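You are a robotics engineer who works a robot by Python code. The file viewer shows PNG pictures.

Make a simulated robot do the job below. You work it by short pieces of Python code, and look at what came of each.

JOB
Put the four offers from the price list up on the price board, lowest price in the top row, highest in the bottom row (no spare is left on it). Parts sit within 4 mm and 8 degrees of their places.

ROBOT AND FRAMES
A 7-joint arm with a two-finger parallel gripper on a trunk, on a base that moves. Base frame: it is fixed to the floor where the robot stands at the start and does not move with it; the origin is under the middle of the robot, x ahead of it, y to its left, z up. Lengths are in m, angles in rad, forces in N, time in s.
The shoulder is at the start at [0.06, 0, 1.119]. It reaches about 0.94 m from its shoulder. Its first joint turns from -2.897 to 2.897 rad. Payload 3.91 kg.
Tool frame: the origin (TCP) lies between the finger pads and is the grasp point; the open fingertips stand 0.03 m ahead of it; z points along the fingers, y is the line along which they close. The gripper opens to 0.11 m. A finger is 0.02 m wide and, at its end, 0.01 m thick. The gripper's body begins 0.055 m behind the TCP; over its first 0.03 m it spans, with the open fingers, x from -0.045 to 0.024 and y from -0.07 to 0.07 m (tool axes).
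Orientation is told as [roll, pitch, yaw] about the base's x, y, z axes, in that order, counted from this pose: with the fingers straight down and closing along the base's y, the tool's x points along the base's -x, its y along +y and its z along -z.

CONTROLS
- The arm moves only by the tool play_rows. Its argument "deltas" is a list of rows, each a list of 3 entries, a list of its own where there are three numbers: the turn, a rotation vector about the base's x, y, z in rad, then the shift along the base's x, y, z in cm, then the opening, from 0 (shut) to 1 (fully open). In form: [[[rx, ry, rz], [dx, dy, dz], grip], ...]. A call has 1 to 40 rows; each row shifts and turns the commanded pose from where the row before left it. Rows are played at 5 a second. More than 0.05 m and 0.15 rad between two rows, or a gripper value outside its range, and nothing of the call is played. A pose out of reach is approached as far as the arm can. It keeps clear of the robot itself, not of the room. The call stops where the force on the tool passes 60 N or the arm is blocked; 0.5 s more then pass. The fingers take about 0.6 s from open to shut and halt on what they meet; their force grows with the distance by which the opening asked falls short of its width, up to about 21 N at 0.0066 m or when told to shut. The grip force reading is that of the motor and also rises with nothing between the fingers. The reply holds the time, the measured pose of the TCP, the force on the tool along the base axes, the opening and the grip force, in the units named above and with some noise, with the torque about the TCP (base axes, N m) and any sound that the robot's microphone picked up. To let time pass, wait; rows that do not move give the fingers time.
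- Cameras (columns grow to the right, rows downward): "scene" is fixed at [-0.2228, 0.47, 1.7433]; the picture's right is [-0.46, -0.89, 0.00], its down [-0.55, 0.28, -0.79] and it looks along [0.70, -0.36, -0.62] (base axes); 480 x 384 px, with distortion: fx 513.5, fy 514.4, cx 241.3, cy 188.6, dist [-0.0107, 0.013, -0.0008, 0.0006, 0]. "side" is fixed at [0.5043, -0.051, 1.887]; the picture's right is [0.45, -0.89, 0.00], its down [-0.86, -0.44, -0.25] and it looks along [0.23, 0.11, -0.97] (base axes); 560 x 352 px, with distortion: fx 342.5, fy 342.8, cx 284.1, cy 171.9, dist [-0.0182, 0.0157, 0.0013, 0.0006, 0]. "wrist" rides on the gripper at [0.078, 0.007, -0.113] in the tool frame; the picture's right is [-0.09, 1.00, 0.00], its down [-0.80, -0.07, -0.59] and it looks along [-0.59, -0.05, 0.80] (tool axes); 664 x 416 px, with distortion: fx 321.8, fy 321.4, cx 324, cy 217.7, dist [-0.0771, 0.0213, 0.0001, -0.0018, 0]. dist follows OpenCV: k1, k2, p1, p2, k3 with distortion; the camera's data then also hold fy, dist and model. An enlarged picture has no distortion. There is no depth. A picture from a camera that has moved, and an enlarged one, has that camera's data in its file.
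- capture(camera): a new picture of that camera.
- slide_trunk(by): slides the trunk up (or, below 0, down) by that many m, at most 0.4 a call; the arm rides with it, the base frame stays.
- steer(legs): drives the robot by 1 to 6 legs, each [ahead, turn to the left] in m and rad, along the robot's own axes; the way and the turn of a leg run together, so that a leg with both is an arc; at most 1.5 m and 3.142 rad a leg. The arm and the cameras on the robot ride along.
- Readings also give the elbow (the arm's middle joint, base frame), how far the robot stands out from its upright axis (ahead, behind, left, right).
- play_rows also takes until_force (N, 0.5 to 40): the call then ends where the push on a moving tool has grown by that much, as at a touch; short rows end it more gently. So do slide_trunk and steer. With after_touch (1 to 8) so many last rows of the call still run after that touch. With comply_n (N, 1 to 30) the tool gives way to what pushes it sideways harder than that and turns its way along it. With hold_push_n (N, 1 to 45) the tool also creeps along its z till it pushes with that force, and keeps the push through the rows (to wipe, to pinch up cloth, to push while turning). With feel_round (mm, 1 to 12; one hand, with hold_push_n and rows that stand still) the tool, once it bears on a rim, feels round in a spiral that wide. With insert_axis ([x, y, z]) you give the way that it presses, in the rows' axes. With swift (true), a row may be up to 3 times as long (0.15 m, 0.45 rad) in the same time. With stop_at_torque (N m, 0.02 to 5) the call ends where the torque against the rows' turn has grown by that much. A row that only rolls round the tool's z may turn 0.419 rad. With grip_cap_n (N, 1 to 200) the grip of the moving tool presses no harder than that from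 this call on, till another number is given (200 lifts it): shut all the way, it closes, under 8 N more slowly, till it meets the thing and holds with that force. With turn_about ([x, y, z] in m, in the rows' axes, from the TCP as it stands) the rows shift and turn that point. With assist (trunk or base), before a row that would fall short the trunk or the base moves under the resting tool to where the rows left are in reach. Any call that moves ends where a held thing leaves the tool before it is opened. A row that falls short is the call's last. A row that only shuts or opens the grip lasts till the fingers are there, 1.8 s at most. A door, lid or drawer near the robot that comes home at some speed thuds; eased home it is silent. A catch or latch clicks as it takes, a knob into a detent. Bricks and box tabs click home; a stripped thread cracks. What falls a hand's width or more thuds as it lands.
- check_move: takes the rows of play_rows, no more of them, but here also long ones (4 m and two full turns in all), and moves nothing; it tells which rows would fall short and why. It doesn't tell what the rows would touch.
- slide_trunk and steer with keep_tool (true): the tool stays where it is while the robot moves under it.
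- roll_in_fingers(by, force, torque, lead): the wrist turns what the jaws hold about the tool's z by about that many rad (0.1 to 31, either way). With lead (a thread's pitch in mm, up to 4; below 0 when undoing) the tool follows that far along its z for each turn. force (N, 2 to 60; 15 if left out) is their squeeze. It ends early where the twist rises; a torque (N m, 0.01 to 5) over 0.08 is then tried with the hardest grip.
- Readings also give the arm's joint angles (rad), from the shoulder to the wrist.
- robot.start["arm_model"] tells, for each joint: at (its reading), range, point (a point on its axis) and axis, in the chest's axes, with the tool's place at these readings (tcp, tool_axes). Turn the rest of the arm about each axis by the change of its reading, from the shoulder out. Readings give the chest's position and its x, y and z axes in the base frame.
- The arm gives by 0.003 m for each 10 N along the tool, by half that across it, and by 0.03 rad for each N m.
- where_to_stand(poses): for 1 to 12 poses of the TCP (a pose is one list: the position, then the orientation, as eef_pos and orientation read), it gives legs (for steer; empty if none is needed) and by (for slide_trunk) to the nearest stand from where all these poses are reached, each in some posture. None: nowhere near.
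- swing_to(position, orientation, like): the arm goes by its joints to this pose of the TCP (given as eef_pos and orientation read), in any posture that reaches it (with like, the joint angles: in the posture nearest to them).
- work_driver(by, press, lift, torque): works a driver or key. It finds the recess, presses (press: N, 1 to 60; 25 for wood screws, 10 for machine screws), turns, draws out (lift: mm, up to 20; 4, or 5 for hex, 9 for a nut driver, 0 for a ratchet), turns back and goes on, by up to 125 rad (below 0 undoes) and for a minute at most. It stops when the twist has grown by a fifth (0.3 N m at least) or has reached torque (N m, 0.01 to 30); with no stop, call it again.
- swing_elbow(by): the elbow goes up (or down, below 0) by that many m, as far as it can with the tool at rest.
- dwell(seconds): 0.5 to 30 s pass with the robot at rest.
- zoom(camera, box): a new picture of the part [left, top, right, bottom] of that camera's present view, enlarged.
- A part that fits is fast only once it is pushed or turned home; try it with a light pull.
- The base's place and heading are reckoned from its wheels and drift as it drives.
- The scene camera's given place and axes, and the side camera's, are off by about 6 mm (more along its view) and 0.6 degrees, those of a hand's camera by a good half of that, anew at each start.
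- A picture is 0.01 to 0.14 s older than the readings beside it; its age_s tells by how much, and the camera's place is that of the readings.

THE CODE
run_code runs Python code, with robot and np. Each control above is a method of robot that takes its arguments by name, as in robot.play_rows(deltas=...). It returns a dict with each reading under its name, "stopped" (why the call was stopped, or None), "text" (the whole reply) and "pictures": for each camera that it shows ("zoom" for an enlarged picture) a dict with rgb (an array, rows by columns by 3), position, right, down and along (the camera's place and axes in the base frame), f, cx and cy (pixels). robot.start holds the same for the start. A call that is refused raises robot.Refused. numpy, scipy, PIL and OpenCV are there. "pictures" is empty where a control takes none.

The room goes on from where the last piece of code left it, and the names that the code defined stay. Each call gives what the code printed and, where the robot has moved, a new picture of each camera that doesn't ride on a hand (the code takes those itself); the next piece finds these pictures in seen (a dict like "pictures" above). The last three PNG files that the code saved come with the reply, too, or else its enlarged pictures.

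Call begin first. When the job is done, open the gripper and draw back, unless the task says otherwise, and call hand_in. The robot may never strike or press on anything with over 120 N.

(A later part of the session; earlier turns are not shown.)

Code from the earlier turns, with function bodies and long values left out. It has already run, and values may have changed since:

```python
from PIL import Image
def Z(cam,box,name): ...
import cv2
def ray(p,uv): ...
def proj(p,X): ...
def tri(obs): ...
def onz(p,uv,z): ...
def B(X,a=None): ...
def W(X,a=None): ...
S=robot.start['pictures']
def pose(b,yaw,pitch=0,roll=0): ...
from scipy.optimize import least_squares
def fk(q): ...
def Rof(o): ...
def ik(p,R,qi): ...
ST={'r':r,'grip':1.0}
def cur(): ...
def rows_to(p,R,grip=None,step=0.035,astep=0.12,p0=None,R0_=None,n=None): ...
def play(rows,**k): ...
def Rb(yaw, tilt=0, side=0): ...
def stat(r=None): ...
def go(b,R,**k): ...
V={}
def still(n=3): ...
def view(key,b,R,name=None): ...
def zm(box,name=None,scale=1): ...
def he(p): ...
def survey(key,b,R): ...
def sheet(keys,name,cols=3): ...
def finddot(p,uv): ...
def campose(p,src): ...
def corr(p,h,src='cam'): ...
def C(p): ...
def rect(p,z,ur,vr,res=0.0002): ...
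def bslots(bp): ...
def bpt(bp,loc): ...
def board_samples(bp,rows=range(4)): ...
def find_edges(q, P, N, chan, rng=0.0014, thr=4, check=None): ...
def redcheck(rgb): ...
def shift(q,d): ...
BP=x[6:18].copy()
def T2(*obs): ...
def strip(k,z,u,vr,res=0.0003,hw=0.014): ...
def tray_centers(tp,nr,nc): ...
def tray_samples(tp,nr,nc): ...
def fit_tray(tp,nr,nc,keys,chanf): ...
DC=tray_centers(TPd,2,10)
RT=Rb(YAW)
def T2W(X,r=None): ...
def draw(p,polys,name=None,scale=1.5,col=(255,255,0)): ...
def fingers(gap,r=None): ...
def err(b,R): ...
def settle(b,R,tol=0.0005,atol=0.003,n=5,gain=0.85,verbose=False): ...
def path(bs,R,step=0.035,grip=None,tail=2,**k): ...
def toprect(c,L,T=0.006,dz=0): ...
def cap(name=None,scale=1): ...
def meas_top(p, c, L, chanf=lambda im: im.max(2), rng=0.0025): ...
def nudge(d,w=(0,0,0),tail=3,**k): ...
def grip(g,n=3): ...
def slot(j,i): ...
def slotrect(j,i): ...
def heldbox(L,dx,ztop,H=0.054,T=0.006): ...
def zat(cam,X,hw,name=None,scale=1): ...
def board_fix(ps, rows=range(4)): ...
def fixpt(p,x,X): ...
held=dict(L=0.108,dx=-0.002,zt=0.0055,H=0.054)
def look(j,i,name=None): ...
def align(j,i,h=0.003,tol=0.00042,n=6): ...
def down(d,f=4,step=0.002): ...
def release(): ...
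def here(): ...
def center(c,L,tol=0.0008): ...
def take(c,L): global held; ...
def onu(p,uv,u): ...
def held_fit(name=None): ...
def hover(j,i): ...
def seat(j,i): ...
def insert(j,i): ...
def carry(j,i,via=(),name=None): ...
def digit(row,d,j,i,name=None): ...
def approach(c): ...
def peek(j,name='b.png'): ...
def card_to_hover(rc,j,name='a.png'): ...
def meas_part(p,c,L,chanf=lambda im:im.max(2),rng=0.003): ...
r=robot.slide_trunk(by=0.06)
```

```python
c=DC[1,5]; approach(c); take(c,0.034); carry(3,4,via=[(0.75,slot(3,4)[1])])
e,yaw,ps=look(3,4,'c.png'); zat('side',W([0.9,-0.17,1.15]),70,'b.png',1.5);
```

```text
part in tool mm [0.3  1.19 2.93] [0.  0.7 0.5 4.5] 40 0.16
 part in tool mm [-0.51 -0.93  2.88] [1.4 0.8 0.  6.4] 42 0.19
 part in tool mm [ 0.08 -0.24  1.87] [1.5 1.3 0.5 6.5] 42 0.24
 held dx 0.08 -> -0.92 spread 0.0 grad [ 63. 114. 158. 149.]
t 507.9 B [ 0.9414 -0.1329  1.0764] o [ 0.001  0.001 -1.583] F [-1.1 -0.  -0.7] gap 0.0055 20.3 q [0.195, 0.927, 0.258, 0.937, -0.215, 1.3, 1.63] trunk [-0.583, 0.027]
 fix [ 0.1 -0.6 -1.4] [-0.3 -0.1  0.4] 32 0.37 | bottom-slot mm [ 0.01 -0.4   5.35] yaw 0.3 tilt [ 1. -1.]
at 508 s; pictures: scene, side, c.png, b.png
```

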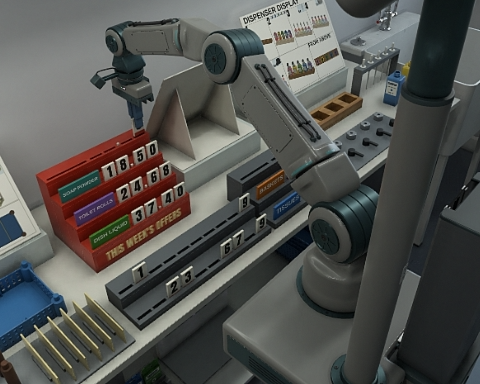

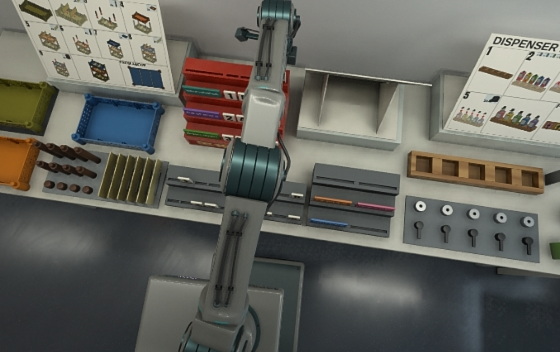

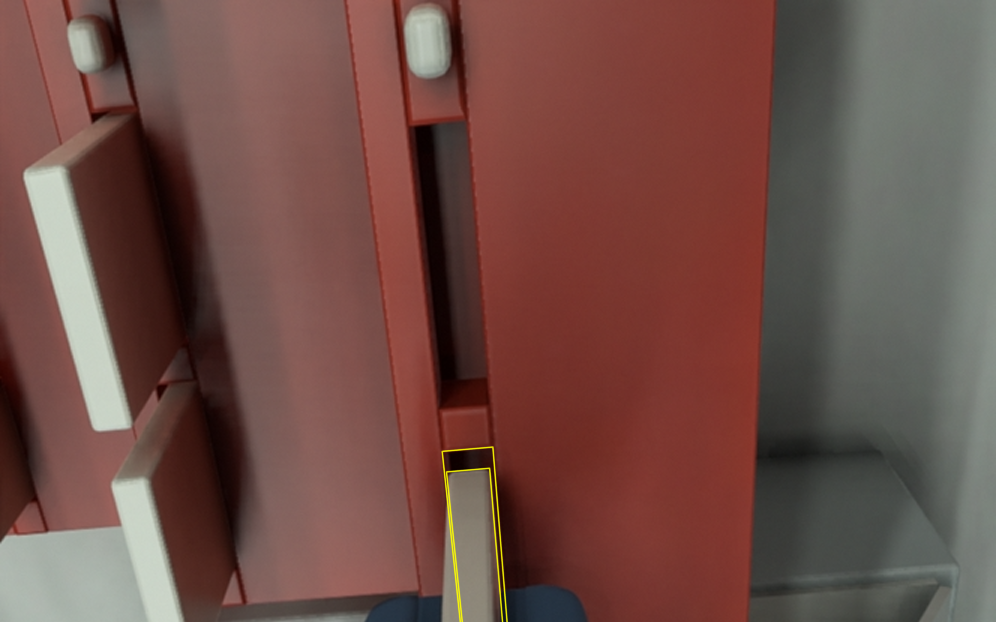

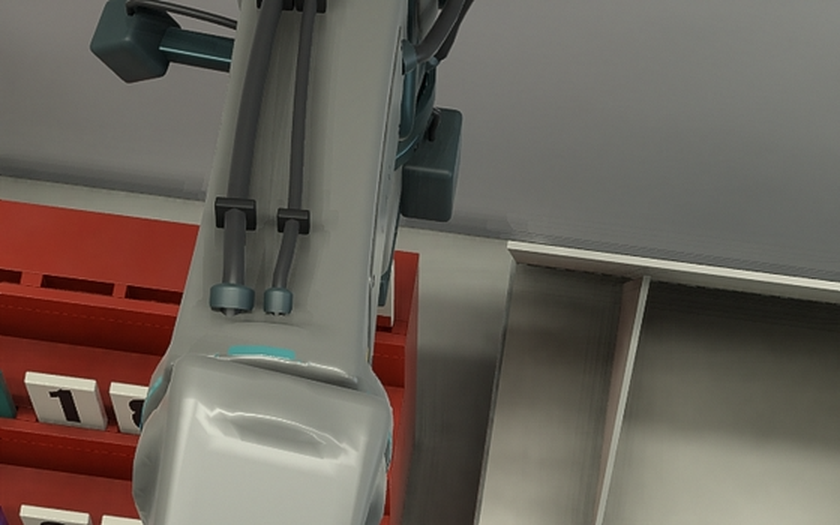

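```python
_bf=board_fix
def board_fix(ps,rows=range(4)):
    rows=list(rows)
    return _bf(ps,[3] if rows==[2,3] else rows)
def insert(j,i):
    for attempt in range(3):
        align(j,i,tol=0.00048,n=8); e,_,_=look(j,i)
        r=down(max(e[2],0.001)+0.006,step=0.0015); e,_,_=look(j,i)
        if e[2]<-0.003: return seat(j,i)
        print(' on the rim, retry'); stat(); nudge(np.array([0,0,0.0035]))
    raise RuntimeError('not inserted')
insert(3,4); digit(1,9,3,3); peek(3)
```

```text
fix [-0.  -0.6 -1.2] [ 0. -0.  0.] 25 0.38 | bottom-slot mm [-0.09 -0.34  5.5 ] yaw -0.1 tilt [ 1. -1.]
 fix [-0.  -0.6 -1.2] [ 0. -0.  0.] 25 0.37 | bottom-slot mm [-0.1  -0.34  5.51] yaw -0.1 tilt [ 1. -1.]
 fix [ 0.6 -1.1  0.5] [-0.5 -0.2  0. ] 24 0.29 | bottom-slot mm [ 0.03  0.16 -5.88] yaw -0.0 tilt [1. 1.]
 fix [ 0.6 -1.1  0.5] [-0.5 -0.2  0. ] 24 0.28 | bottom-slot mm [ 0.03  0.17 -5.84] yaw -0.0 tilt [1. 1.]
STOPPED: stopped in row 9: the force on the tool changed by as much as was asked; the commanded pose now lies on the row's line, as far along as the tool got
 fix [ 0.5 -0.1 -0.3] [-0.  -0.2  0. ] 24 0.29 | bottom-slot mm [ -0.05   0.51 -10.13] yaw -0.0 tilt [-1. -1.]
STOPPED: stopped in row 4: the force on the tool changed by as much as was asked; the commanded pose now lies on the row's line, as far along as the tool got
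 fix [ 0.4 -0.  -0.4] [ 0.  -0.2  0. ] 24 0.32 | bottom-slot mm [ -0.5    0.28 -10.24] yaw -0.0 tilt [-1. -1.]
== digit 9 from tray row 1 to 3 3
 part in tool mm [1.04 1.8  3.09] [1.1 0.7 0.4 0.5] 42 0.26
 part in tool mm [0.03 0.77 3.08] [0.9 0.5 0.1 3.1] 41 0.24
 held dx 0.03 -> -0.77 spread 0.04 grad [ 51. 139. 157. 124.]
t 533.6 B [ 0.9427 -0.0912  1.0758] o [ 0.006 -0.004 -1.583] F [-0.5  0.4  0.1] gap 0.0054 20.7 q [0.145, 0.923, 0.288, 0.944, -0.243, 1.297, 1.707] trunk [-0.584, 0.026]
 fix [-0.1  0.1  0.4] [-0.   0.   0.1] 24 0.22 | bottom-slot mm [0.88 0.82 5.23] yaw 0.0 tilt [-4. -6.]
 fix [-0.3  0.6 -0.1] [ 0.2  0.1 -0.1] 20 0.27 | bottom-slot mm [-0.78 -0.89  2.03] yaw -2.1 tilt [-4. -6.]
 fix [ 0.9  1.2 -1.2] [ 0.7 -0.4  0. ] 24 0.17 | bottom-slot mm [-0.59  1.16  3.29] yaw -0.0 tilt [-4. -6.]
 fix [ 0.1 -0.4 -0.4] [-0.1 -0.  -0. ] 20 0.26 | bottom-slot mm [-0.4  -0.24  4.02] yaw -2.1 tilt [-4. -6.]
 fix [ 0.1 -0.4 -0.4] [-0.1 -0.  -0. ] 20 0.26 | bottom-slot mm [-0.4  -0.25  4.02] yaw -2.1 tilt [-4. -6.]
 fix [ 0.3 -0.2  0.3] [-0.1 -0.1  0.2] 22 0.36 | bottom-slot mm [-0.57 -0.32 -7.41] yaw 0.1 tilt [-4. -6.]
 fix [ 0.5 -0.2  0.2] [-0.1 -0.2 -0.1] 22 0.35 | bottom-slot mm [-0.41 -0.33 -7.48] yaw -0.1 tilt [-4. -6.]
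STOPPED: stopped in row 8: the force on the tool changed by as much as was asked; the commanded pose now lies on the row's line, as far along as the tool got
 fix [ 0.5  0.6 -0.1] [ 0.2 -0.2 -0. ] 24 0.26 | bottom-slot mm [ -0.22  -0.33 -10.95] yaw -2.1 tilt [-4. -6.]
at 547 s; pictures: scene, side, b.png
```

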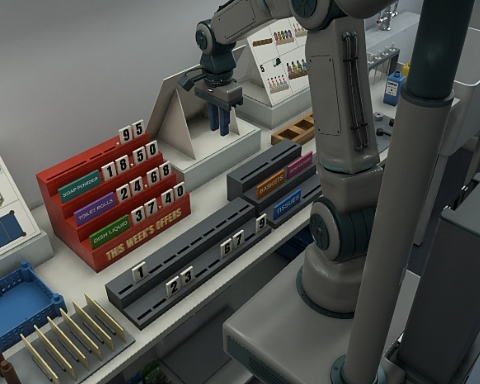

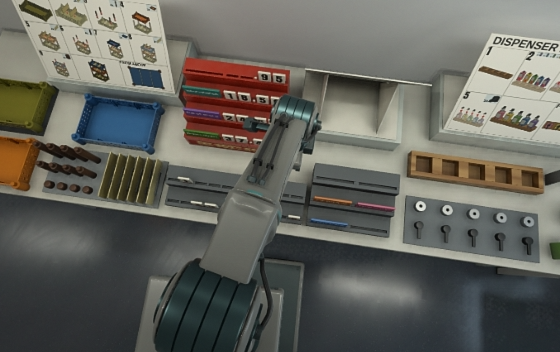

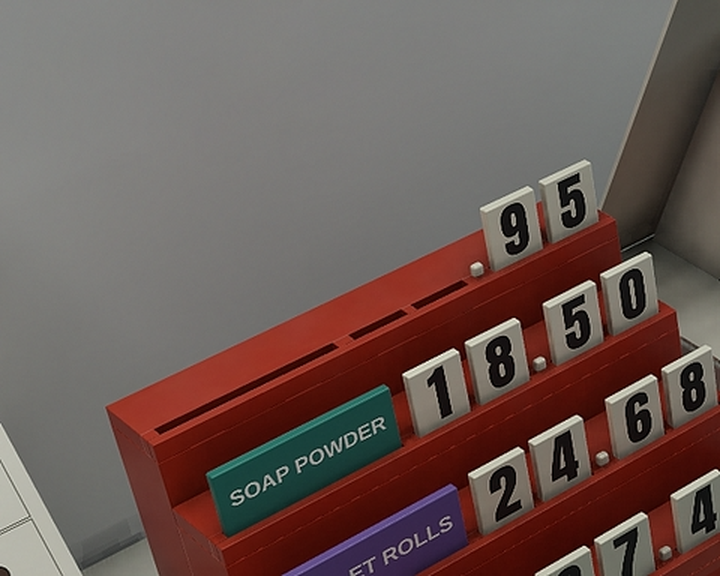

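```python
digit(0,2,3,2); digit(1,1,3,1); peek(3)
```

```text
== digit 2 from tray row 0 to 3 2
 part in tool mm [ 0.04 -0.97  6.62] [ 0.6 -0.2  0.6  1.8] 42 0.26
 part in tool mm [-0.02 -0.91  6.75] [ 0.6 -0.2  0.6  2. ] 42 0.3
 part in tool mm [ 0.83 -0.21  5.25] [ 1.   1.3 -0.8  2. ] 42 0.23
 held dx 0.83 -> -0.27 spread 0.04 grad [178. 171. 100.  94.]
t 564.3 B [ 0.9428 -0.0386  1.0784] o [ 0.004 -0.006 -1.575] F [ 1.4 -0.2 -0.2] gap 0.0051 21.1 q [0.061, 0.935, 0.283, 0.911, -0.241, 1.316, 1.772] trunk [-0.584, 0.026]
 fix [ 1.  -0.2  0.1] [-0.1 -0.4  0.2] 28 0.26 | bottom-slot mm [1.39 0.41 5.42] yaw 8.2 tilt [-6. -4.]
 fix [0.4 0.2 0.8] [-0.1 -0.1  0.1] 28 0.27 | bottom-slot mm [ 0.75 -0.4   3.96] yaw 8.0 tilt [-6. -4.]
 fix [-0.2 -0.4 -0.5] [-0.   0.1 -0. ] 27 0.27 | bottom-slot mm [-0.79  0.    3.96] yaw 7.9 tilt [-6. -4.]
 fix [0.2 0.6 0.4] [ 0.1 -0.1 -0. ] 25 0.3 | bottom-slot mm [ 0.18 -0.8   3.11] yaw 7.9 tilt [-6. -4.]
 fix [ 0.5  0.5 -0.6] [ 0.3 -0.2  0.1] 28 0.24 | bottom-slot mm [0.29 0.9  3.37] yaw 8.0 tilt [-6. -4.]
 fix [0.3 0.5 0.2] [ 0.1 -0.1  0. ] 28 0.24 | bottom-slot mm [-0.41  0.2   4.24] yaw 7.9 tilt [-6. -4.]
 fix [0.3 0.5 0.2] [ 0.1 -0.1 -0. ] 28 0.26 | bottom-slot mm [-0.41  0.21  4.28] yaw 7.9 tilt [-6. -4.]
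 fix [ 0.5  1.  -0.9] [ 0.5 -0.2  0.1] 28 0.23 | bottom-slot mm [-0.44 -0.11 -5.9 ] yaw 8.0 tilt [-6. -5.]
 fix [ 0.5  1.  -1. ] [ 0.5 -0.2  0.1] 28 0.24 | bottom-slot mm [-0.45 -0.11 -5.92] yaw 8.0 tilt [-6. -5.]
STOPPED: stopped in row 9: the force on the tool changed by as much as was asked; the commanded pose now lies on the row's line, as far along as the tool got
 fix [ 0.7 -0.4 -0.2] [-0.1 -0.3  0. ] 28 0.24 | bottom-slot mm [ -0.36  -0.14 -10.57] yaw 8.0 tilt [-6. -5.]
== digit 1 from tray row 1 to 3 1
 part in tool mm [1.06 0.15 3.54] [ 0.2 -0.2  1.2  7.1] 42 0.28
 held dx 1.06 -> -0.08 spread 0.04 grad [ 62.  64. 161. 163.]
t 592.4 B [0.944  0.0024 1.0755] o [ 0.001 -0.001 -1.582] F [0.6 0.3 0. ] gap 0.0053 20.8 q [-0.003, 0.965, 0.284, 0.862, -0.239, 1.339, 1.834] trunk [-0.584, 0.026]
 fix [ 1.2  0.1 -0.3] [ 0.1 -0.5  0.3] 21 0.32 | bottom-slot mm [2.1  1.17 3.81] yaw 1.2 tilt [-1. -1.]
 fix [ 0.5 -0.1 -0.1] [-0.  -0.2  0. ] 18 0.2 | bottom-slot mm [ 0.36 -0.38  2.83] yaw 1.0 tilt [-1. -1.]
 fix [ 0.5 -0.1 -0.1] [-0.  -0.2  0. ] 18 0.2 | bottom-slot mm [ 0.36 -0.38  2.83] yaw 1.0 tilt [-1. -1.]
 fix [ 0.   0.2 -0.1] [ 0.  -0.   0.1] 21 0.33 | bottom-slot mm [ 0.54 -0.37 -6.55] yaw 0.1 tilt [ 5. -0.]
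 fix [ 0.   0.2 -0.1] [ 0.  -0.   0.1] 21 0.35 | bottom-slot mm [ 0.54 -0.37 -6.55] yaw 0.1 tilt [ 5. -0.]
STOPPED: stopped in row 8: the force on the tool changed by as much as was asked; the commanded pose now lies on the row's line, as far along as the tool got
 fix [-0.1  0.4 -0.3] [ 0.2  0.  -0. ] 20 0.15 | bottom-slot mm [ 0.12  0.16 -9.93] yaw -0.1 tilt [ 6. -1.]
STOPPED: stopped in row 4: the force on the tool changed by as much as was asked; the commanded pose now lies on the row's line, as far along as the tool got
 fix [ 1.  -0.1 -0.2] [ 0.  -0.4  0.2] 21 0.14 | bottom-slot mm [  0.83   0.12 -10.03] yaw 0.1 tilt [ 6. -0.]
at 606 s; pictures: scene, side, b.png
```

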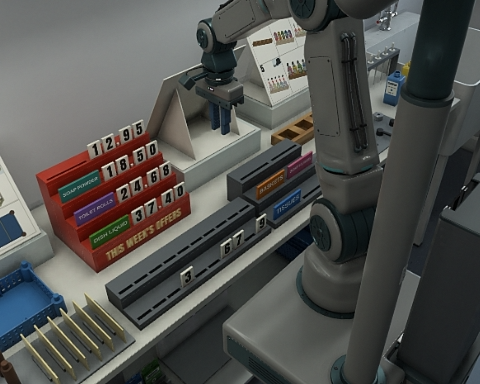

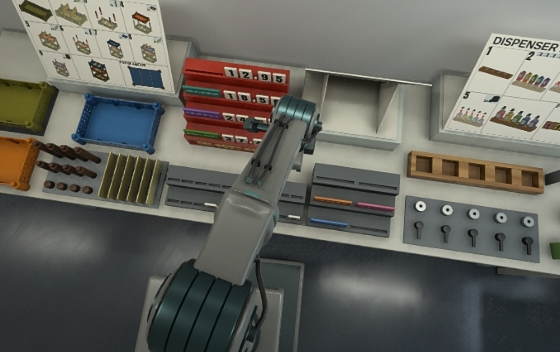

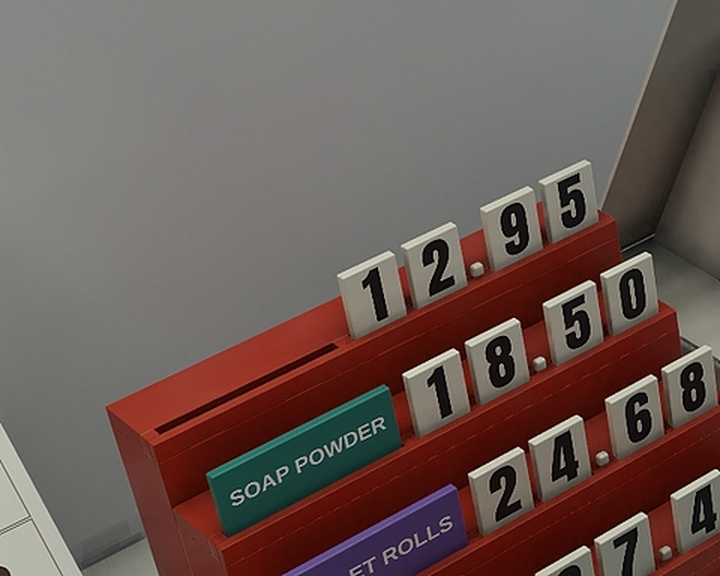

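```python
card_to_hover((1,0),3)
e,yaw,ps=look(3,0,'c.png'); zat('scene',W(slot(3,0)+[0,0,0.04]),70,'b.png',1.5);
```

```text
part in tool mm [0.75 0.62 4.74] [-1.3  0.  -0.   1. ] 34 0.42
 held dx 0.75 -> 0.57 spread 0.0 grad [ 18.  21.  68. 131.]
t 621.6 B [0.9421 0.0836 1.0793] o [ 0.005  0.002 -1.583] F [-0.5  0.7 -0.2] gap 0.005 20.7 q [-0.126, 1.03, 0.316, 0.73, -0.274, 1.407, 1.946] trunk [-0.583, 0.027]
 fix [-2.2  0.6 -0. ] [ 0.2  0.9 -0.3] 9 0.11 | bottom-slot mm [-4.29  1.51  6.67] yaw -0.3 tilt [ 2. -5.]
at 622 s; pictures: scene, side, a.png, c.png, b.png
```

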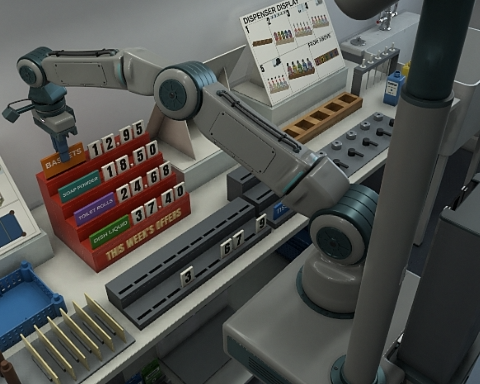

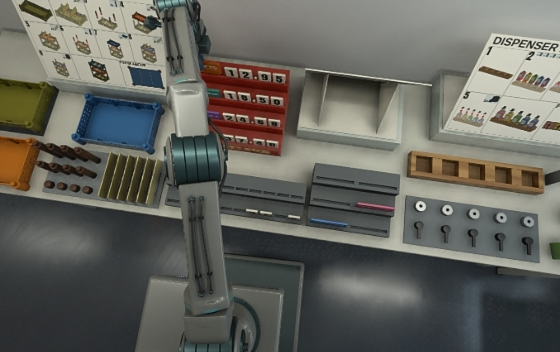

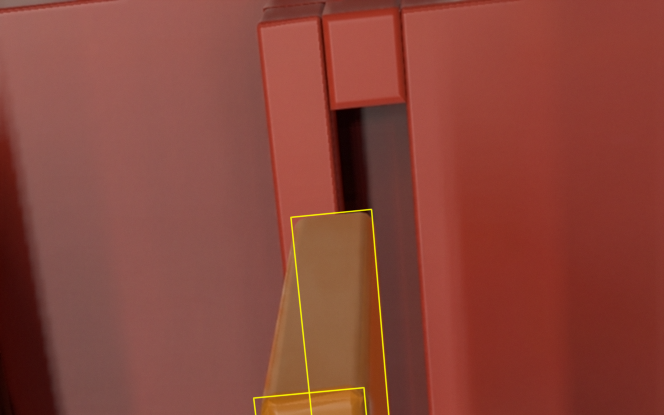

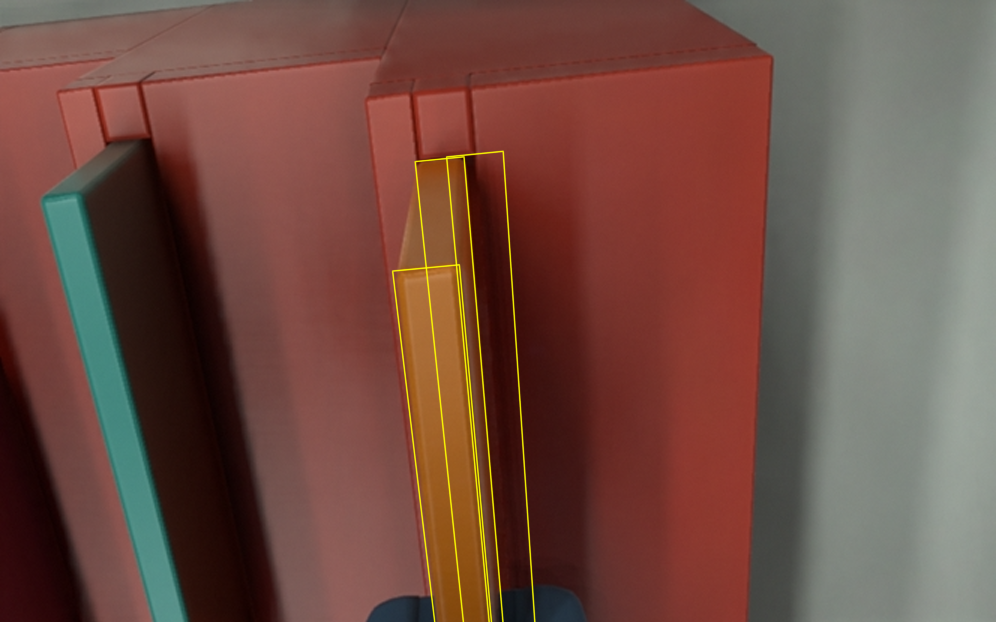

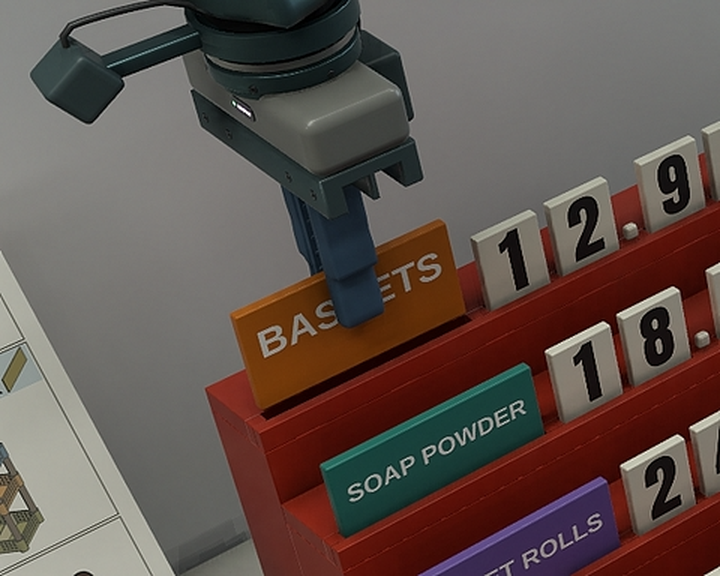

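```python
nudge(np.array([0,-0.005,0.0])); 
def endpatch(p,j=3,res=0.00005):
    us=np.arange(-0.009,0.009,res); vs=np.arange(-0.005,0.011,res)
    U,Vv=np.meshgrid(us,vs); P=bpt(BP,np.stack([U+BP[4]*j,Vv+BP[11],np.full_like(U,BP[5]*j)],-1).reshape(-1,3))
    uv=proj(C(p),P).reshape(U.shape+(2,)).astype(np.float32)
    return cv2.remap(p['rgb'],uv[...,0],uv[...,1],cv2.INTER_CUBIC),us,vs
p=zm([260,20,388,100]); ref,us,vs=endpatch(p)
import matplotlib
```

```text
Traceback (most recent call last):
  File "code49", line 9, in <module>
    import matplotlib
ModuleNotFoundError: No module named 'matplotlib'
at 623 s; pictures: scene, side, 951_zoom.png
```

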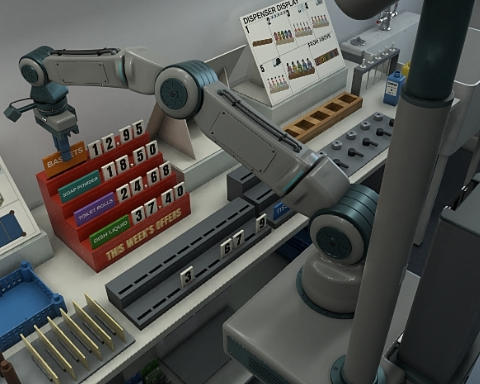

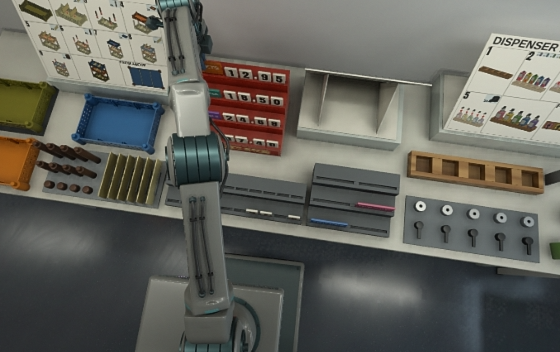

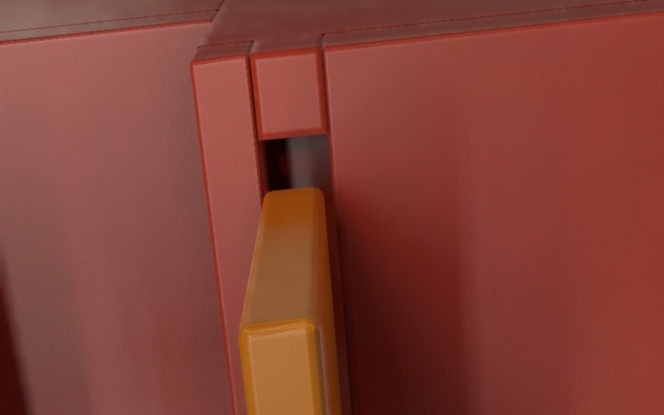

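```python
Image.fromarray(ref[::-1]).resize((900,800)).save('a.png'); Image.fromarray(p['rgb']).save('b.png')
R_=ref[...,0].astype(float)
pu=R_[(vs>0.002)&(vs<0.005)].mean(0); pv=R_[:,np.abs(us-0.001)<0.0015].mean(1)
print([(round(a*1000,2),int(b)) for a,b in zip(us[::4],pu[::4])])
print([(round(a*1000,2),int(b)) for a,b in zip(vs[::4],pv[::4])])
```

```text
[(np.float64(-9.0), 157), (np.float64(-8.8), 175), (np.float64(-8.6), 168), (np.float64(-8.4), 168), (np.float64(-8.2), 168), (np.float64(-8.0), 168), (np.float64(-7.8), 168), (np.float64(-7.6), 168), (np.float64(-7.4), 168), (np.float64(-7.2), 168), (np.float64(-7.0), 169), (np.float64(-6.8), 169), (np.float64(-6.6), 169), (np.float64(-6.4), 169), (np.float64(-6.2), 169), (np.float64(-6.0), 169), (np.float64(-5.8), 169), (np.float64(-5.6), 169), (np.float64(-5.4), 169), (np.float64(-5.2), 169), (np.float64(-5.0), 169), (np.float64(-4.8), 168), (np.float64(-4.6), 168), (np.float64(-4.4), 168), (np.float64(-4.2), 168), (np.float64(-4.0), 168), (np.float64(-3.8), 168), (np.float64(-3.6), 124), (np.float64(-3.4), 82), (np.float64(-3.2), 133), (np.float64(-3.0), 154), (np.float64(-2.8), 158), (np.float64(-2.6), 178), (np.float64(-2.4), 167), (np.float64(-2.2), 168), (np.float64(-2.0), 168), (np.float64(-1.8), 167), (np.float64(-1.6), 167), (np.float64(-1.4), 167), (np.float64(-1.2), 167), (np.float64(-1.0), 166), (np.float64(-0.8), 166), (np.float64(-0.6), 166), (np.float64(-0.4), 166), (np.float64(-0.2), 165), (np.float64(-0.0), 165), (np.float64(0.2), 164), (np.float64(0.4), 164), (np.float64(0.6), 163), (np.float64(0.8), 162), (np.float64(1.0), 162), (np.float64(1.2), 161), (np.float64(1.4), 161), (np.float64(1.6), 160), (np.float64(1.8), 160), (np.float64(2.0), 159), (np.float64(2.2), 159), (np.float64(2.4), 158), (np.float64(2.6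), 158), (np.float64(2.8), 158), (np.float64(3.0), 160), (np.float64(3.2), 148), (np.float64(3.4), 133), (np.float64(3.6), 120), (np.float64(3.8), 99), (np.float64(4.0), 116), (np.float64(4.2), 156), (np.float64(4.4), 154), (np.float64(4.6), 155), (np.float64(4.8), 155), (np.float64(5.0), 155), (np.float64(5.2), 154), (np.float64(5.4), 154), (np.float64(5.6), 154), (np.float64(5.8), 154), (np.float64(6.0), 153), (np.float64(6.2), 153), (np.float64(6.4), 153), (np.float64(6.6), 153), (np.float64(6.8), 153), (np.float64(7.0), 153), (np.float64(7.2), 152), (np.float64(7.4), 152), (np.float64(7.6), 151), (np.float64(7.8), 151), (np.float64(8.0), 151), (np.float64(8.2), 151), (np.float64(8.4), 150), (np.float64(8.6), 150), (np.float64(8.8), 150)]
[(np.float64(-5.0), 75), (np.float64(-4.8), 78), (np.float64(-4.6), 80), (np.float64(-4.4), 81), (np.float64(-4.2), 83), (np.float64(-4.0), 85), (np.float64(-3.8), 85), (np.float64(-3.6), 85), (np.float64(-3.4), 85), (np.float64(-3.2), 85), (np.float64(-3.0), 84), (np.float64(-2.8), 80), (np.float64(-2.6), 78), (np.float64(-2.4), 74), (np.float64(-2.2), 69), (np.float64(-2.0), 68), (np.float64(-1.8), 68), (np.float64(-1.6), 66), (np.float64(-1.4), 67), (np.float64(-1.2), 107), (np.float64(-1.0), 136), (np.float64(-0.8), 140), (np.float64(-0.6), 152), (np.float64(-0.4), 157), (np.float64(-0.2), 157), (np.float64(-0.0), 157), (np.float64(0.2), 157), (np.float64(0.4), 158), (np.float64(0.6), 158), (np.float64(0.8), 158), (np.float64(1.0), 158), (np.float64(1.2), 159), (np.float64(1.4), 159), (np.float64(1.6), 160), (np.float64(1.8), 160), (np.float64(2.0), 159), (np.float64(2.2), 160), (np.float64(2.4), 160), (np.float64(2.6), 161), (np.float64(2.8), 161), (np.float64(3.0), 161), (np.float64(3.2), 161), (np.float64(3.4), 162), (np.float64(3.6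), 162), (np.float64(3.8), 163), (np.float64(4.0), 162), (np.float64(4.2), 163), (np.float64(4.4), 163), (np.float64(4.6), 163), (np.float64(4.8), 163), (np.float64(5.0), 164), (np.float64(5.2), 164), (np.float64(5.4), 164), (np.float64(5.6), 167), (np.float64(5.8), 164), (np.float64(6.0), 148), (np.float64(6.2), 142), (np.float64(6.4), 129), (np.float64(6.6), 115), (np.float64(6.8), 112), (np.float64(7.0), 113), (np.float64(7.2), 113), (np.float64(7.4), 120), (np.float64(7.6), 116), (np.float64(7.8), 112), (np.float64(8.0), 111), (np.float64(8.2), 111), (np.float64(8.4), 110), (np.float64(8.6), 110), (np.float64(8.8), 110), (np.float64(9.0), 110), (np.float64(9.2), 110), (np.float64(9.4), 111), (np.float64(9.6), 111), (np.float64(9.8), 111), (np.float64(10.0), 111), (np.float64(10.2), 110), (np.float64(10.4), 91), (np.float64(10.6), 8), (np.float64(10.8), 0)]
at 623 s; pictures: a.png, b.png
```

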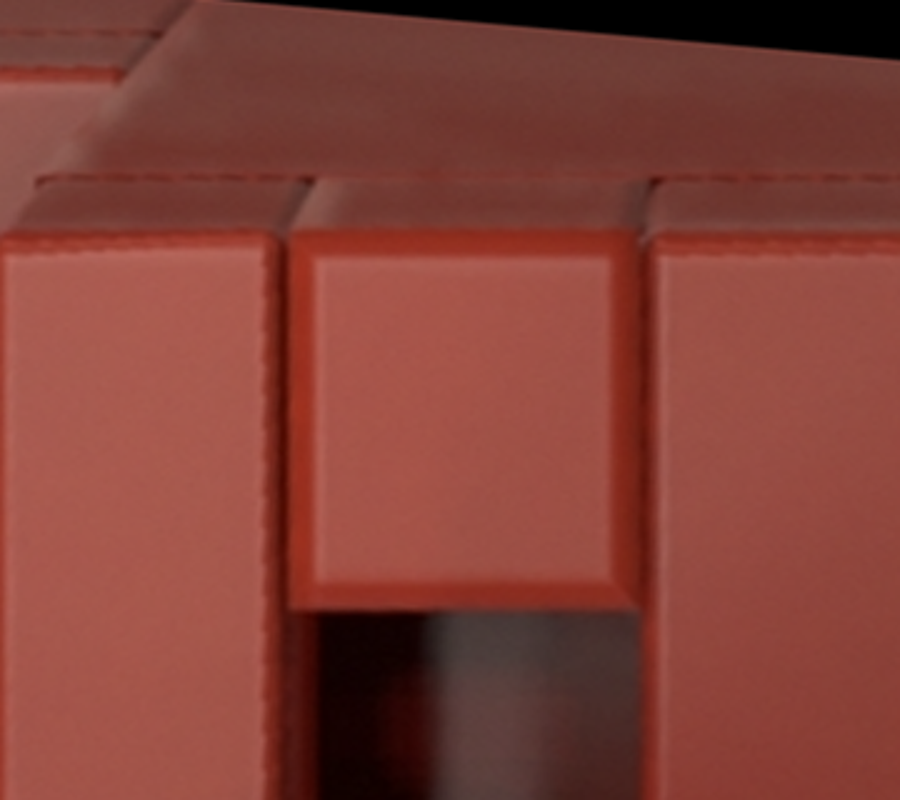

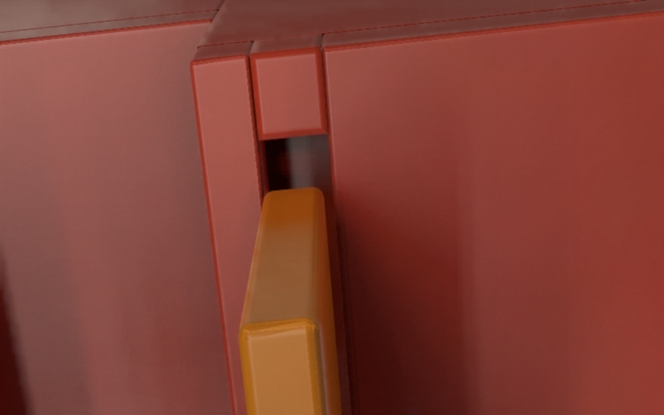

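```python
iu=(us>-0.0055)&(us<0.0055); iv=(vs>0.0015)&(vs<0.0075)
TPL=ref[np.ix_(iv,iu)]; iu0,iv0=np.argmax(iu),np.argmax(iv)
_look=look
def look(j,i,name=None):
    p=zm([260,10,388,90]); im,_,_=endpatch(p)
    hp=lambda a: cv2.GaussianBlur(a.astype(np.float32),(0,0),1.5)
    m=cv2.matchTemplate(hp(im),hp(TPL),cv2.TM_CCOEFF_NORMED); k=np.unravel_index(np.argmax(m),m.shape)
    off=np.array([(k[1]-iu0)*0.00005+0.0002,(k[0]-iv0)*0.00005-0.0012,0]); assert m.max()>0.75,m.max()
    h=held; bot=B(T2W([[h['dx'],0,h['zt']+h['H']],[h['dx']+0.05,0,h['zt']+h['H']]]))
    e=W(bot[0]-slot(j,i),0.012)-off; yaw=np.arctan2(-(bot[1]-bot[0])[0],(bot[1]-bot[0])[1])-BP[3]
    print(' match',round(float(m.max()),2),(off*1000).round(2),'| bottom-slot mm',(e*1000).round(2),'yaw',round(yaw*1000,1))
    if name: draw(p,[slotrect(j,i)+W(W(off,-0.012))]+heldbox(h['L'],h['dx'],h['zt'],h['H']),name)
    return e,yaw,[p]
print(align(3,0,tol=0.00045,n=10)); look(3,0,'a.png');
```

```text
match 1.0 [ 0.2 -1.2  0. ] | bottom-slot mm [-0.36 -2.91  7.  ] yaw -0.1
 match 0.99 [-1.3  -0.85  0.  ] | bottom-slot mm [ 0.67 -0.57  2.7 ] yaw -0.1
 match 0.99 [-0.65 -0.65  0.  ] | bottom-slot mm [0.21 0.43 3.7 ] yaw -0.1
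True
 match 0.99 [-0.65 -0.65  0.  ] | bottom-slot mm [0.21 0.43 3.7 ] yaw -0.1
at 624 s; pictures: scene, side, a.png
```

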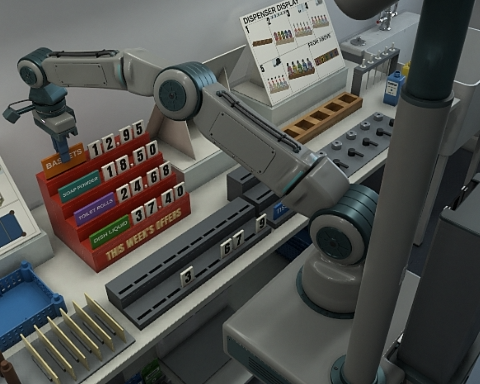

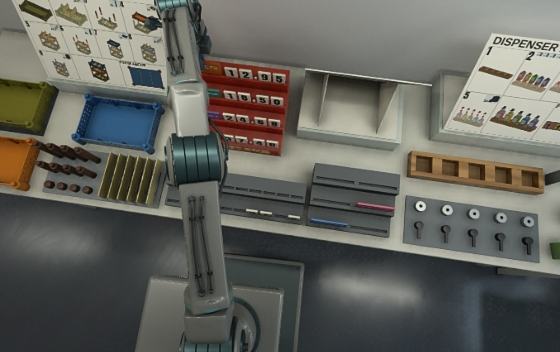

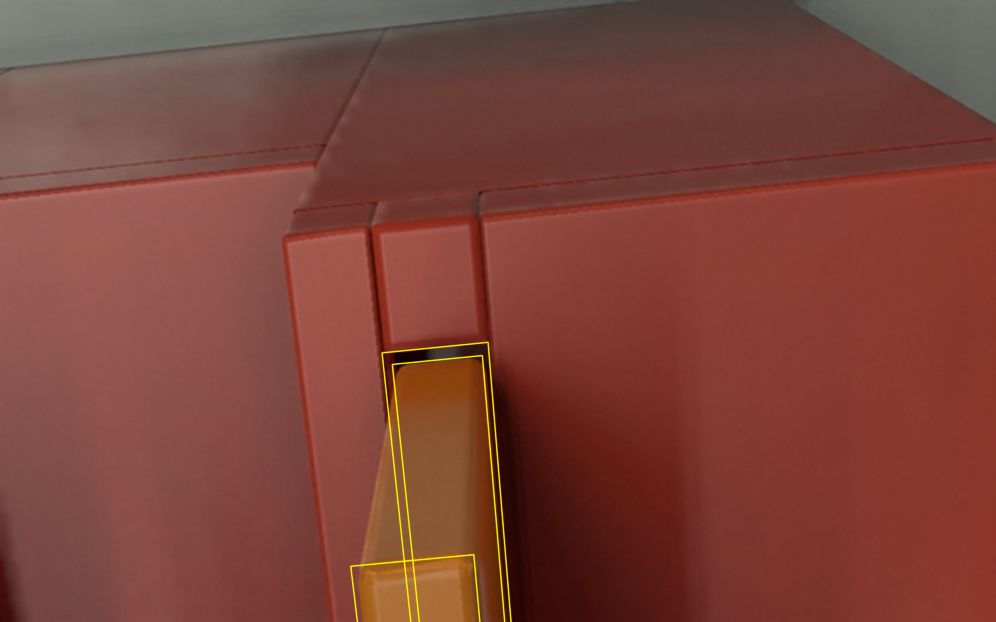

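```python
insert(3,0); peek(2)
zat('scene',W(slot(1,1)+[0.025,0,0.03]),100,'b.png',2);
```

```text
match 0.99 [-0.65 -0.65  0.  ] | bottom-slot mm [0.21 0.43 3.7 ] yaw -0.1
 match 0.99 [-0.65 -0.65  0.  ] | bottom-slot mm [0.21 0.43 3.7 ] yaw -0.1
 match 0.99 [-0.95 -0.75  0.  ] | bottom-slot mm [ 0.54 -0.42 -6.  ] yaw 0.9
 match 0.99 [-0.95 -0.75  0.  ] | bottom-slot mm [ 0.54 -0.42 -6.  ] yaw 0.9
STOPPED: stopped in row 8: the force on the tool changed by as much as was asked; the commanded pose now lies on the row's line, as far along as the tool got
 match 0.98 [-0.55  0.5   0.  ] | bottom-slot mm [  0.25  -0.24 -12.8 ] yaw -5.1
at 636 s; pictures: scene, side, b.png
```

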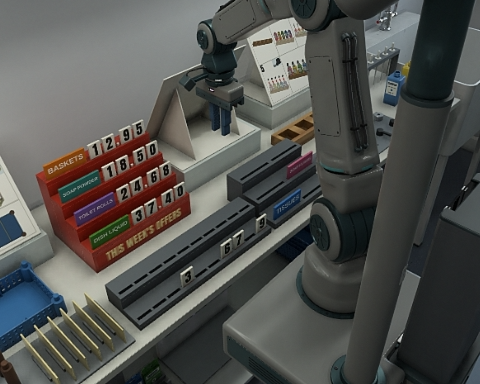

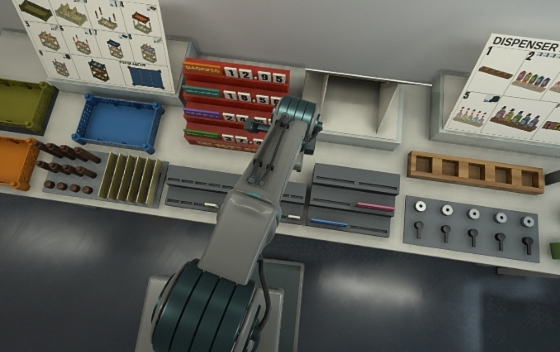

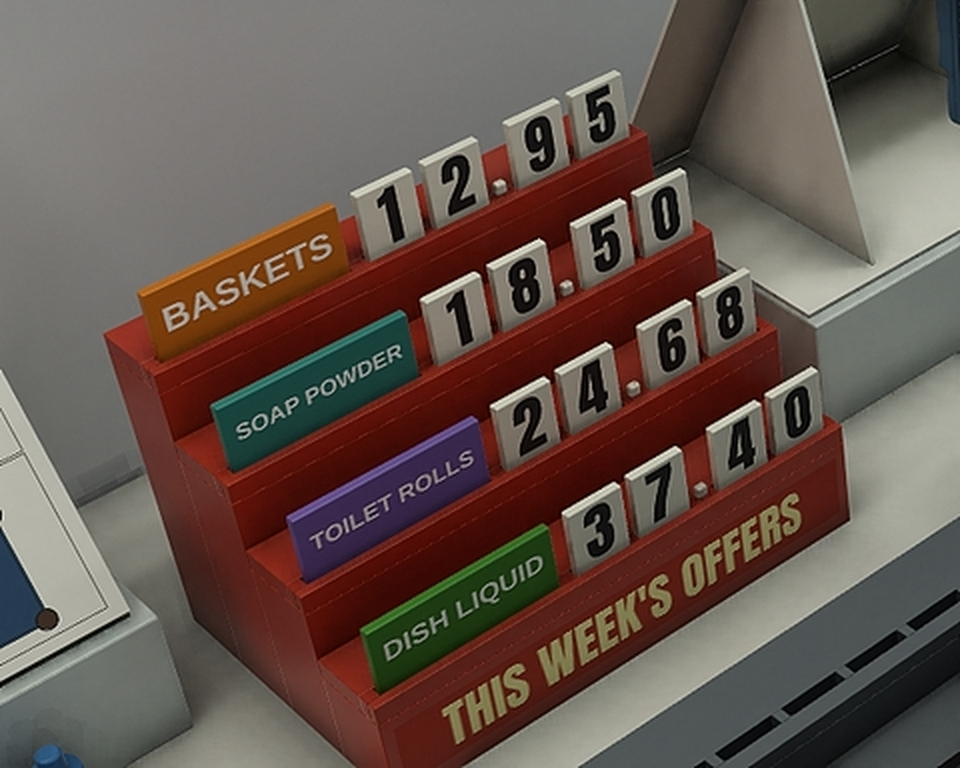

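```python
path([[0.72,-0.08,1.17]],RT,grip=1.0)
survey('e1',[0.86,-0.07,1.16],RT)
survey('e2',[0.86,0.07,1.16],RT)
go([0.76,0.0,1.17],RT)
survey('e3',[0.80,0.05,1.17],Rb(0,0.25))
survey('e4',[0.80,-0.07,1.17],Rb(0,0.25))
ks=['e1','e2','e3','e4']
def part_fit(j,i):
    L=0.1078 if i==0 else 0.0337; c=slot(j,i)+[0,0,0.041]; x=np.zeros(3); T=0.0058
    P=[];N=[]
    for t in np.linspace(-.42,.42,9):
        for sg in (-1,1): P.append([sg*T/2,t*L,0]); N.append([-sg,0,0])
    for t in (-.2,0,.2):
        for sg in (-1,1): P.append([t*T,sg*L/2,0]); N.append([0,-sg,0])
    P=W(np.array(P),-0.012); N=W(W(np.array(N,float),-0.012))
    ch=(lambda im:im[...,1]) if i or j!=1 else (lambda im:im[...,2])
    for it in range(3):
        E=[(C(z),find_edges(C(z),W(P+c+x),N,ch(z['rgb']),rng=0.003 if it==0 else 0.0013,thr=4)) for k in ks for z in V[k]['z']]
        s=least_squares(lambda x:np.concatenate([np.sum((proj(q,W(P+c+x)[e[0]])-e[1])*e[2],1) for q,e in E if len(e[0])]),x,x_scale=1e-3,loss='soft_l1'); x=s.x
    return x,len(s.fun)
for j in (3,2,1,0):
    print('row',j,' '.join('%s(%d)'%((x*1000).round(1),n) for x,n in (part_fit(j,i) for i in range(5))))
Image.fromarray(V['e4']['rgb']).rotate(180).resize((996,624),Image.LANCZOS).save('a.png')
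draw(V['e2'],[toprect(slot(j,i)+[0,0,0.041],0.108 if i==0 else 0.034) for j in range(4) for i in range(5)],'b.png',2);
```

```text
t 640.0 B [ 0.8572 -0.0697  1.1585] o [-0.001  0.005 -1.59 ] F [-0.9 -0.4 -0.5] gap 0.1103 0.0 q [0.157, 0.599, 0.284, 1.292, -0.161, 1.272, 1.74] trunk [-0.583, 0.027]
t 642.2 B [0.8607 0.0694 1.1614] o [ 0.     0.003 -1.581] F [ 0.   0.1 -1. ] gap 0.1103 0.0 q [-0.094, 0.672, 0.278, 1.155, -0.171, 1.335, 1.96] trunk [-0.583, 0.027]
t 647.8 B [0.7995 0.0514 1.1699] o [-0.003 -0.253 -0.001] F [ 0.3 -1.  -0.4] gap 0.1103 0.0 q [0.171, 0.398, 0.581, 1.658, -0.386, 0.937, 0.574] trunk [-0.583, 0.027]
t 650.0 B [ 0.7998 -0.0687  1.1662] o [-0.001 -0.252 -0.003] F [0.7 0.1 0.2] gap 0.1103 0.1 q [0.445, 0.346, 0.597, 1.74, -0.293, 0.876, 0.29] trunk [-0.583, 0.027]
row 3 [ 0.3 -1.1 -0.5](41) [-1.6 -0.6 -0.7](63) [-1.9 -0.3 -0.4](72) [-1.8 -0.1 -0.6](68) [-2.8  0.6  0. ](42)
row 2 [ 0.   0.4 -1.6](103) [-0.5 -0.8 -0.5](98) [-0.6 -0.4 -0. ](97) [-1.2  0.1 -0. ](102) [-1.1  0.6  0.7](71)
row 1 [-0.  -0.9 -1.4](106) [-0.1 -0.6 -0.3](123) [-0.2  0.4  0.3](144) [-0.4  0.6  0.3](165) [-0.4  1.3  0.8](134)
row 0 [ 0.2 -0.7 -2.4](54) [-0.5 -0.6 -0.6](97) [-0.9  0.4  0.3](92) [-1.1  0.   0.8](99) [-1.   0.6  0.7](99)
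at 650 s; pictures: scene, side, a.png, b.png
```

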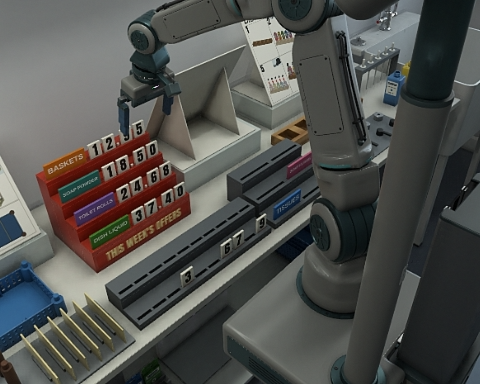

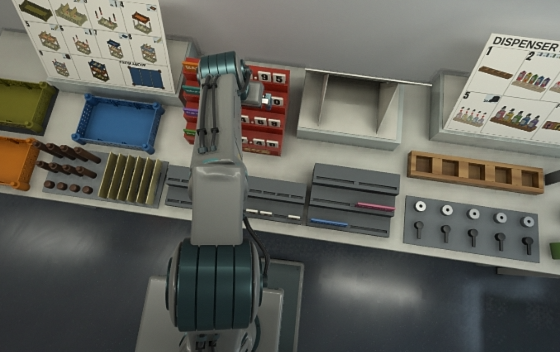

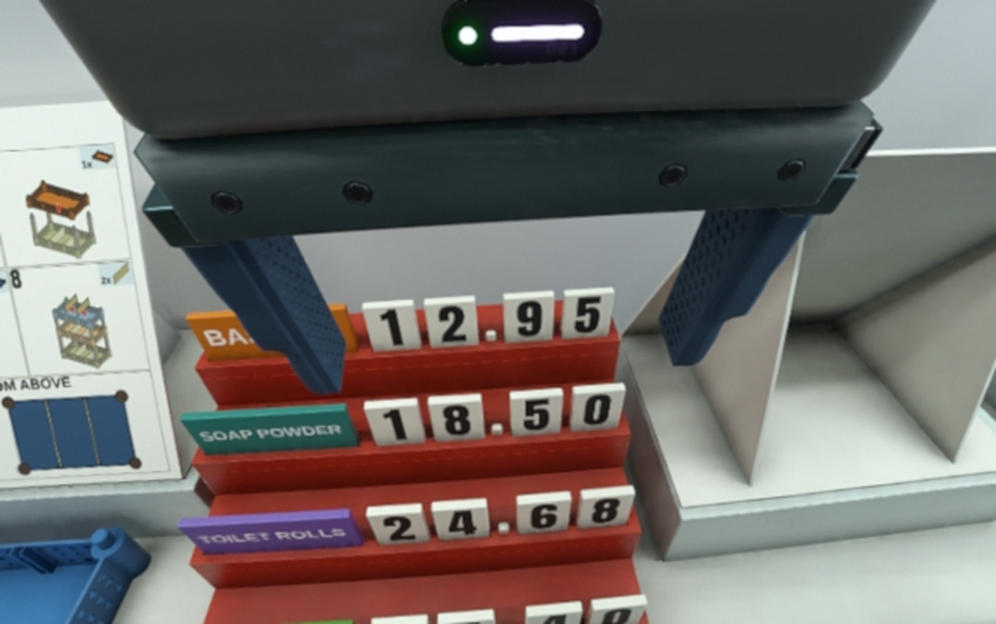

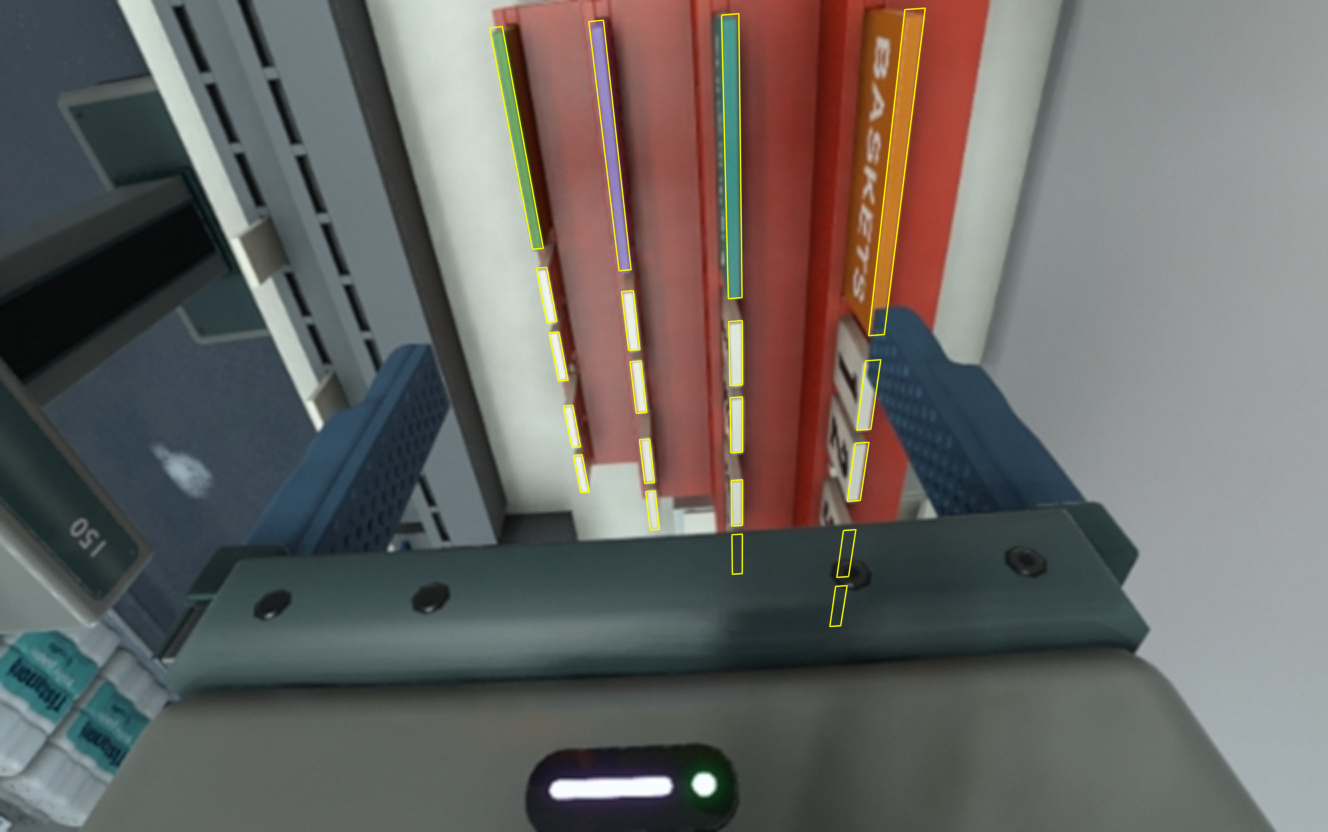

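```python
path([[0.68,-0.08,1.2],[0.56,-0.30,1.22]],Rb(0),grip=1.0); r=robot.dwell(seconds=2); ST['r']=r; stat()
n=robot.capture(camera='side')['pictures']['side']['rgb']
Image.fromarray(np.vstack([S['side']['rgb'],n])).resize((840,1056),Image.LANCZOS).save('a.png')
p=robot.zoom(camera='scene',box=[20,100,340,356])['pictures']['zoom']; Image.fromarray(p['rgb']).resize((960,768),Image.LANCZOS).save('b.png')
```

```text
t 655.0 B [ 0.5591 -0.3018  1.2217] o [-0.002  0.    -0.003] F [ 0.8  0.6 -0.3] gap 0.1103 0.0 q [0.876, -0.063, 0.222, 2.004, 0.012, 1.199, -0.632] trunk [-0.583, 0.027]
at 655 s; pictures: scene, side, a.png, b.png
```

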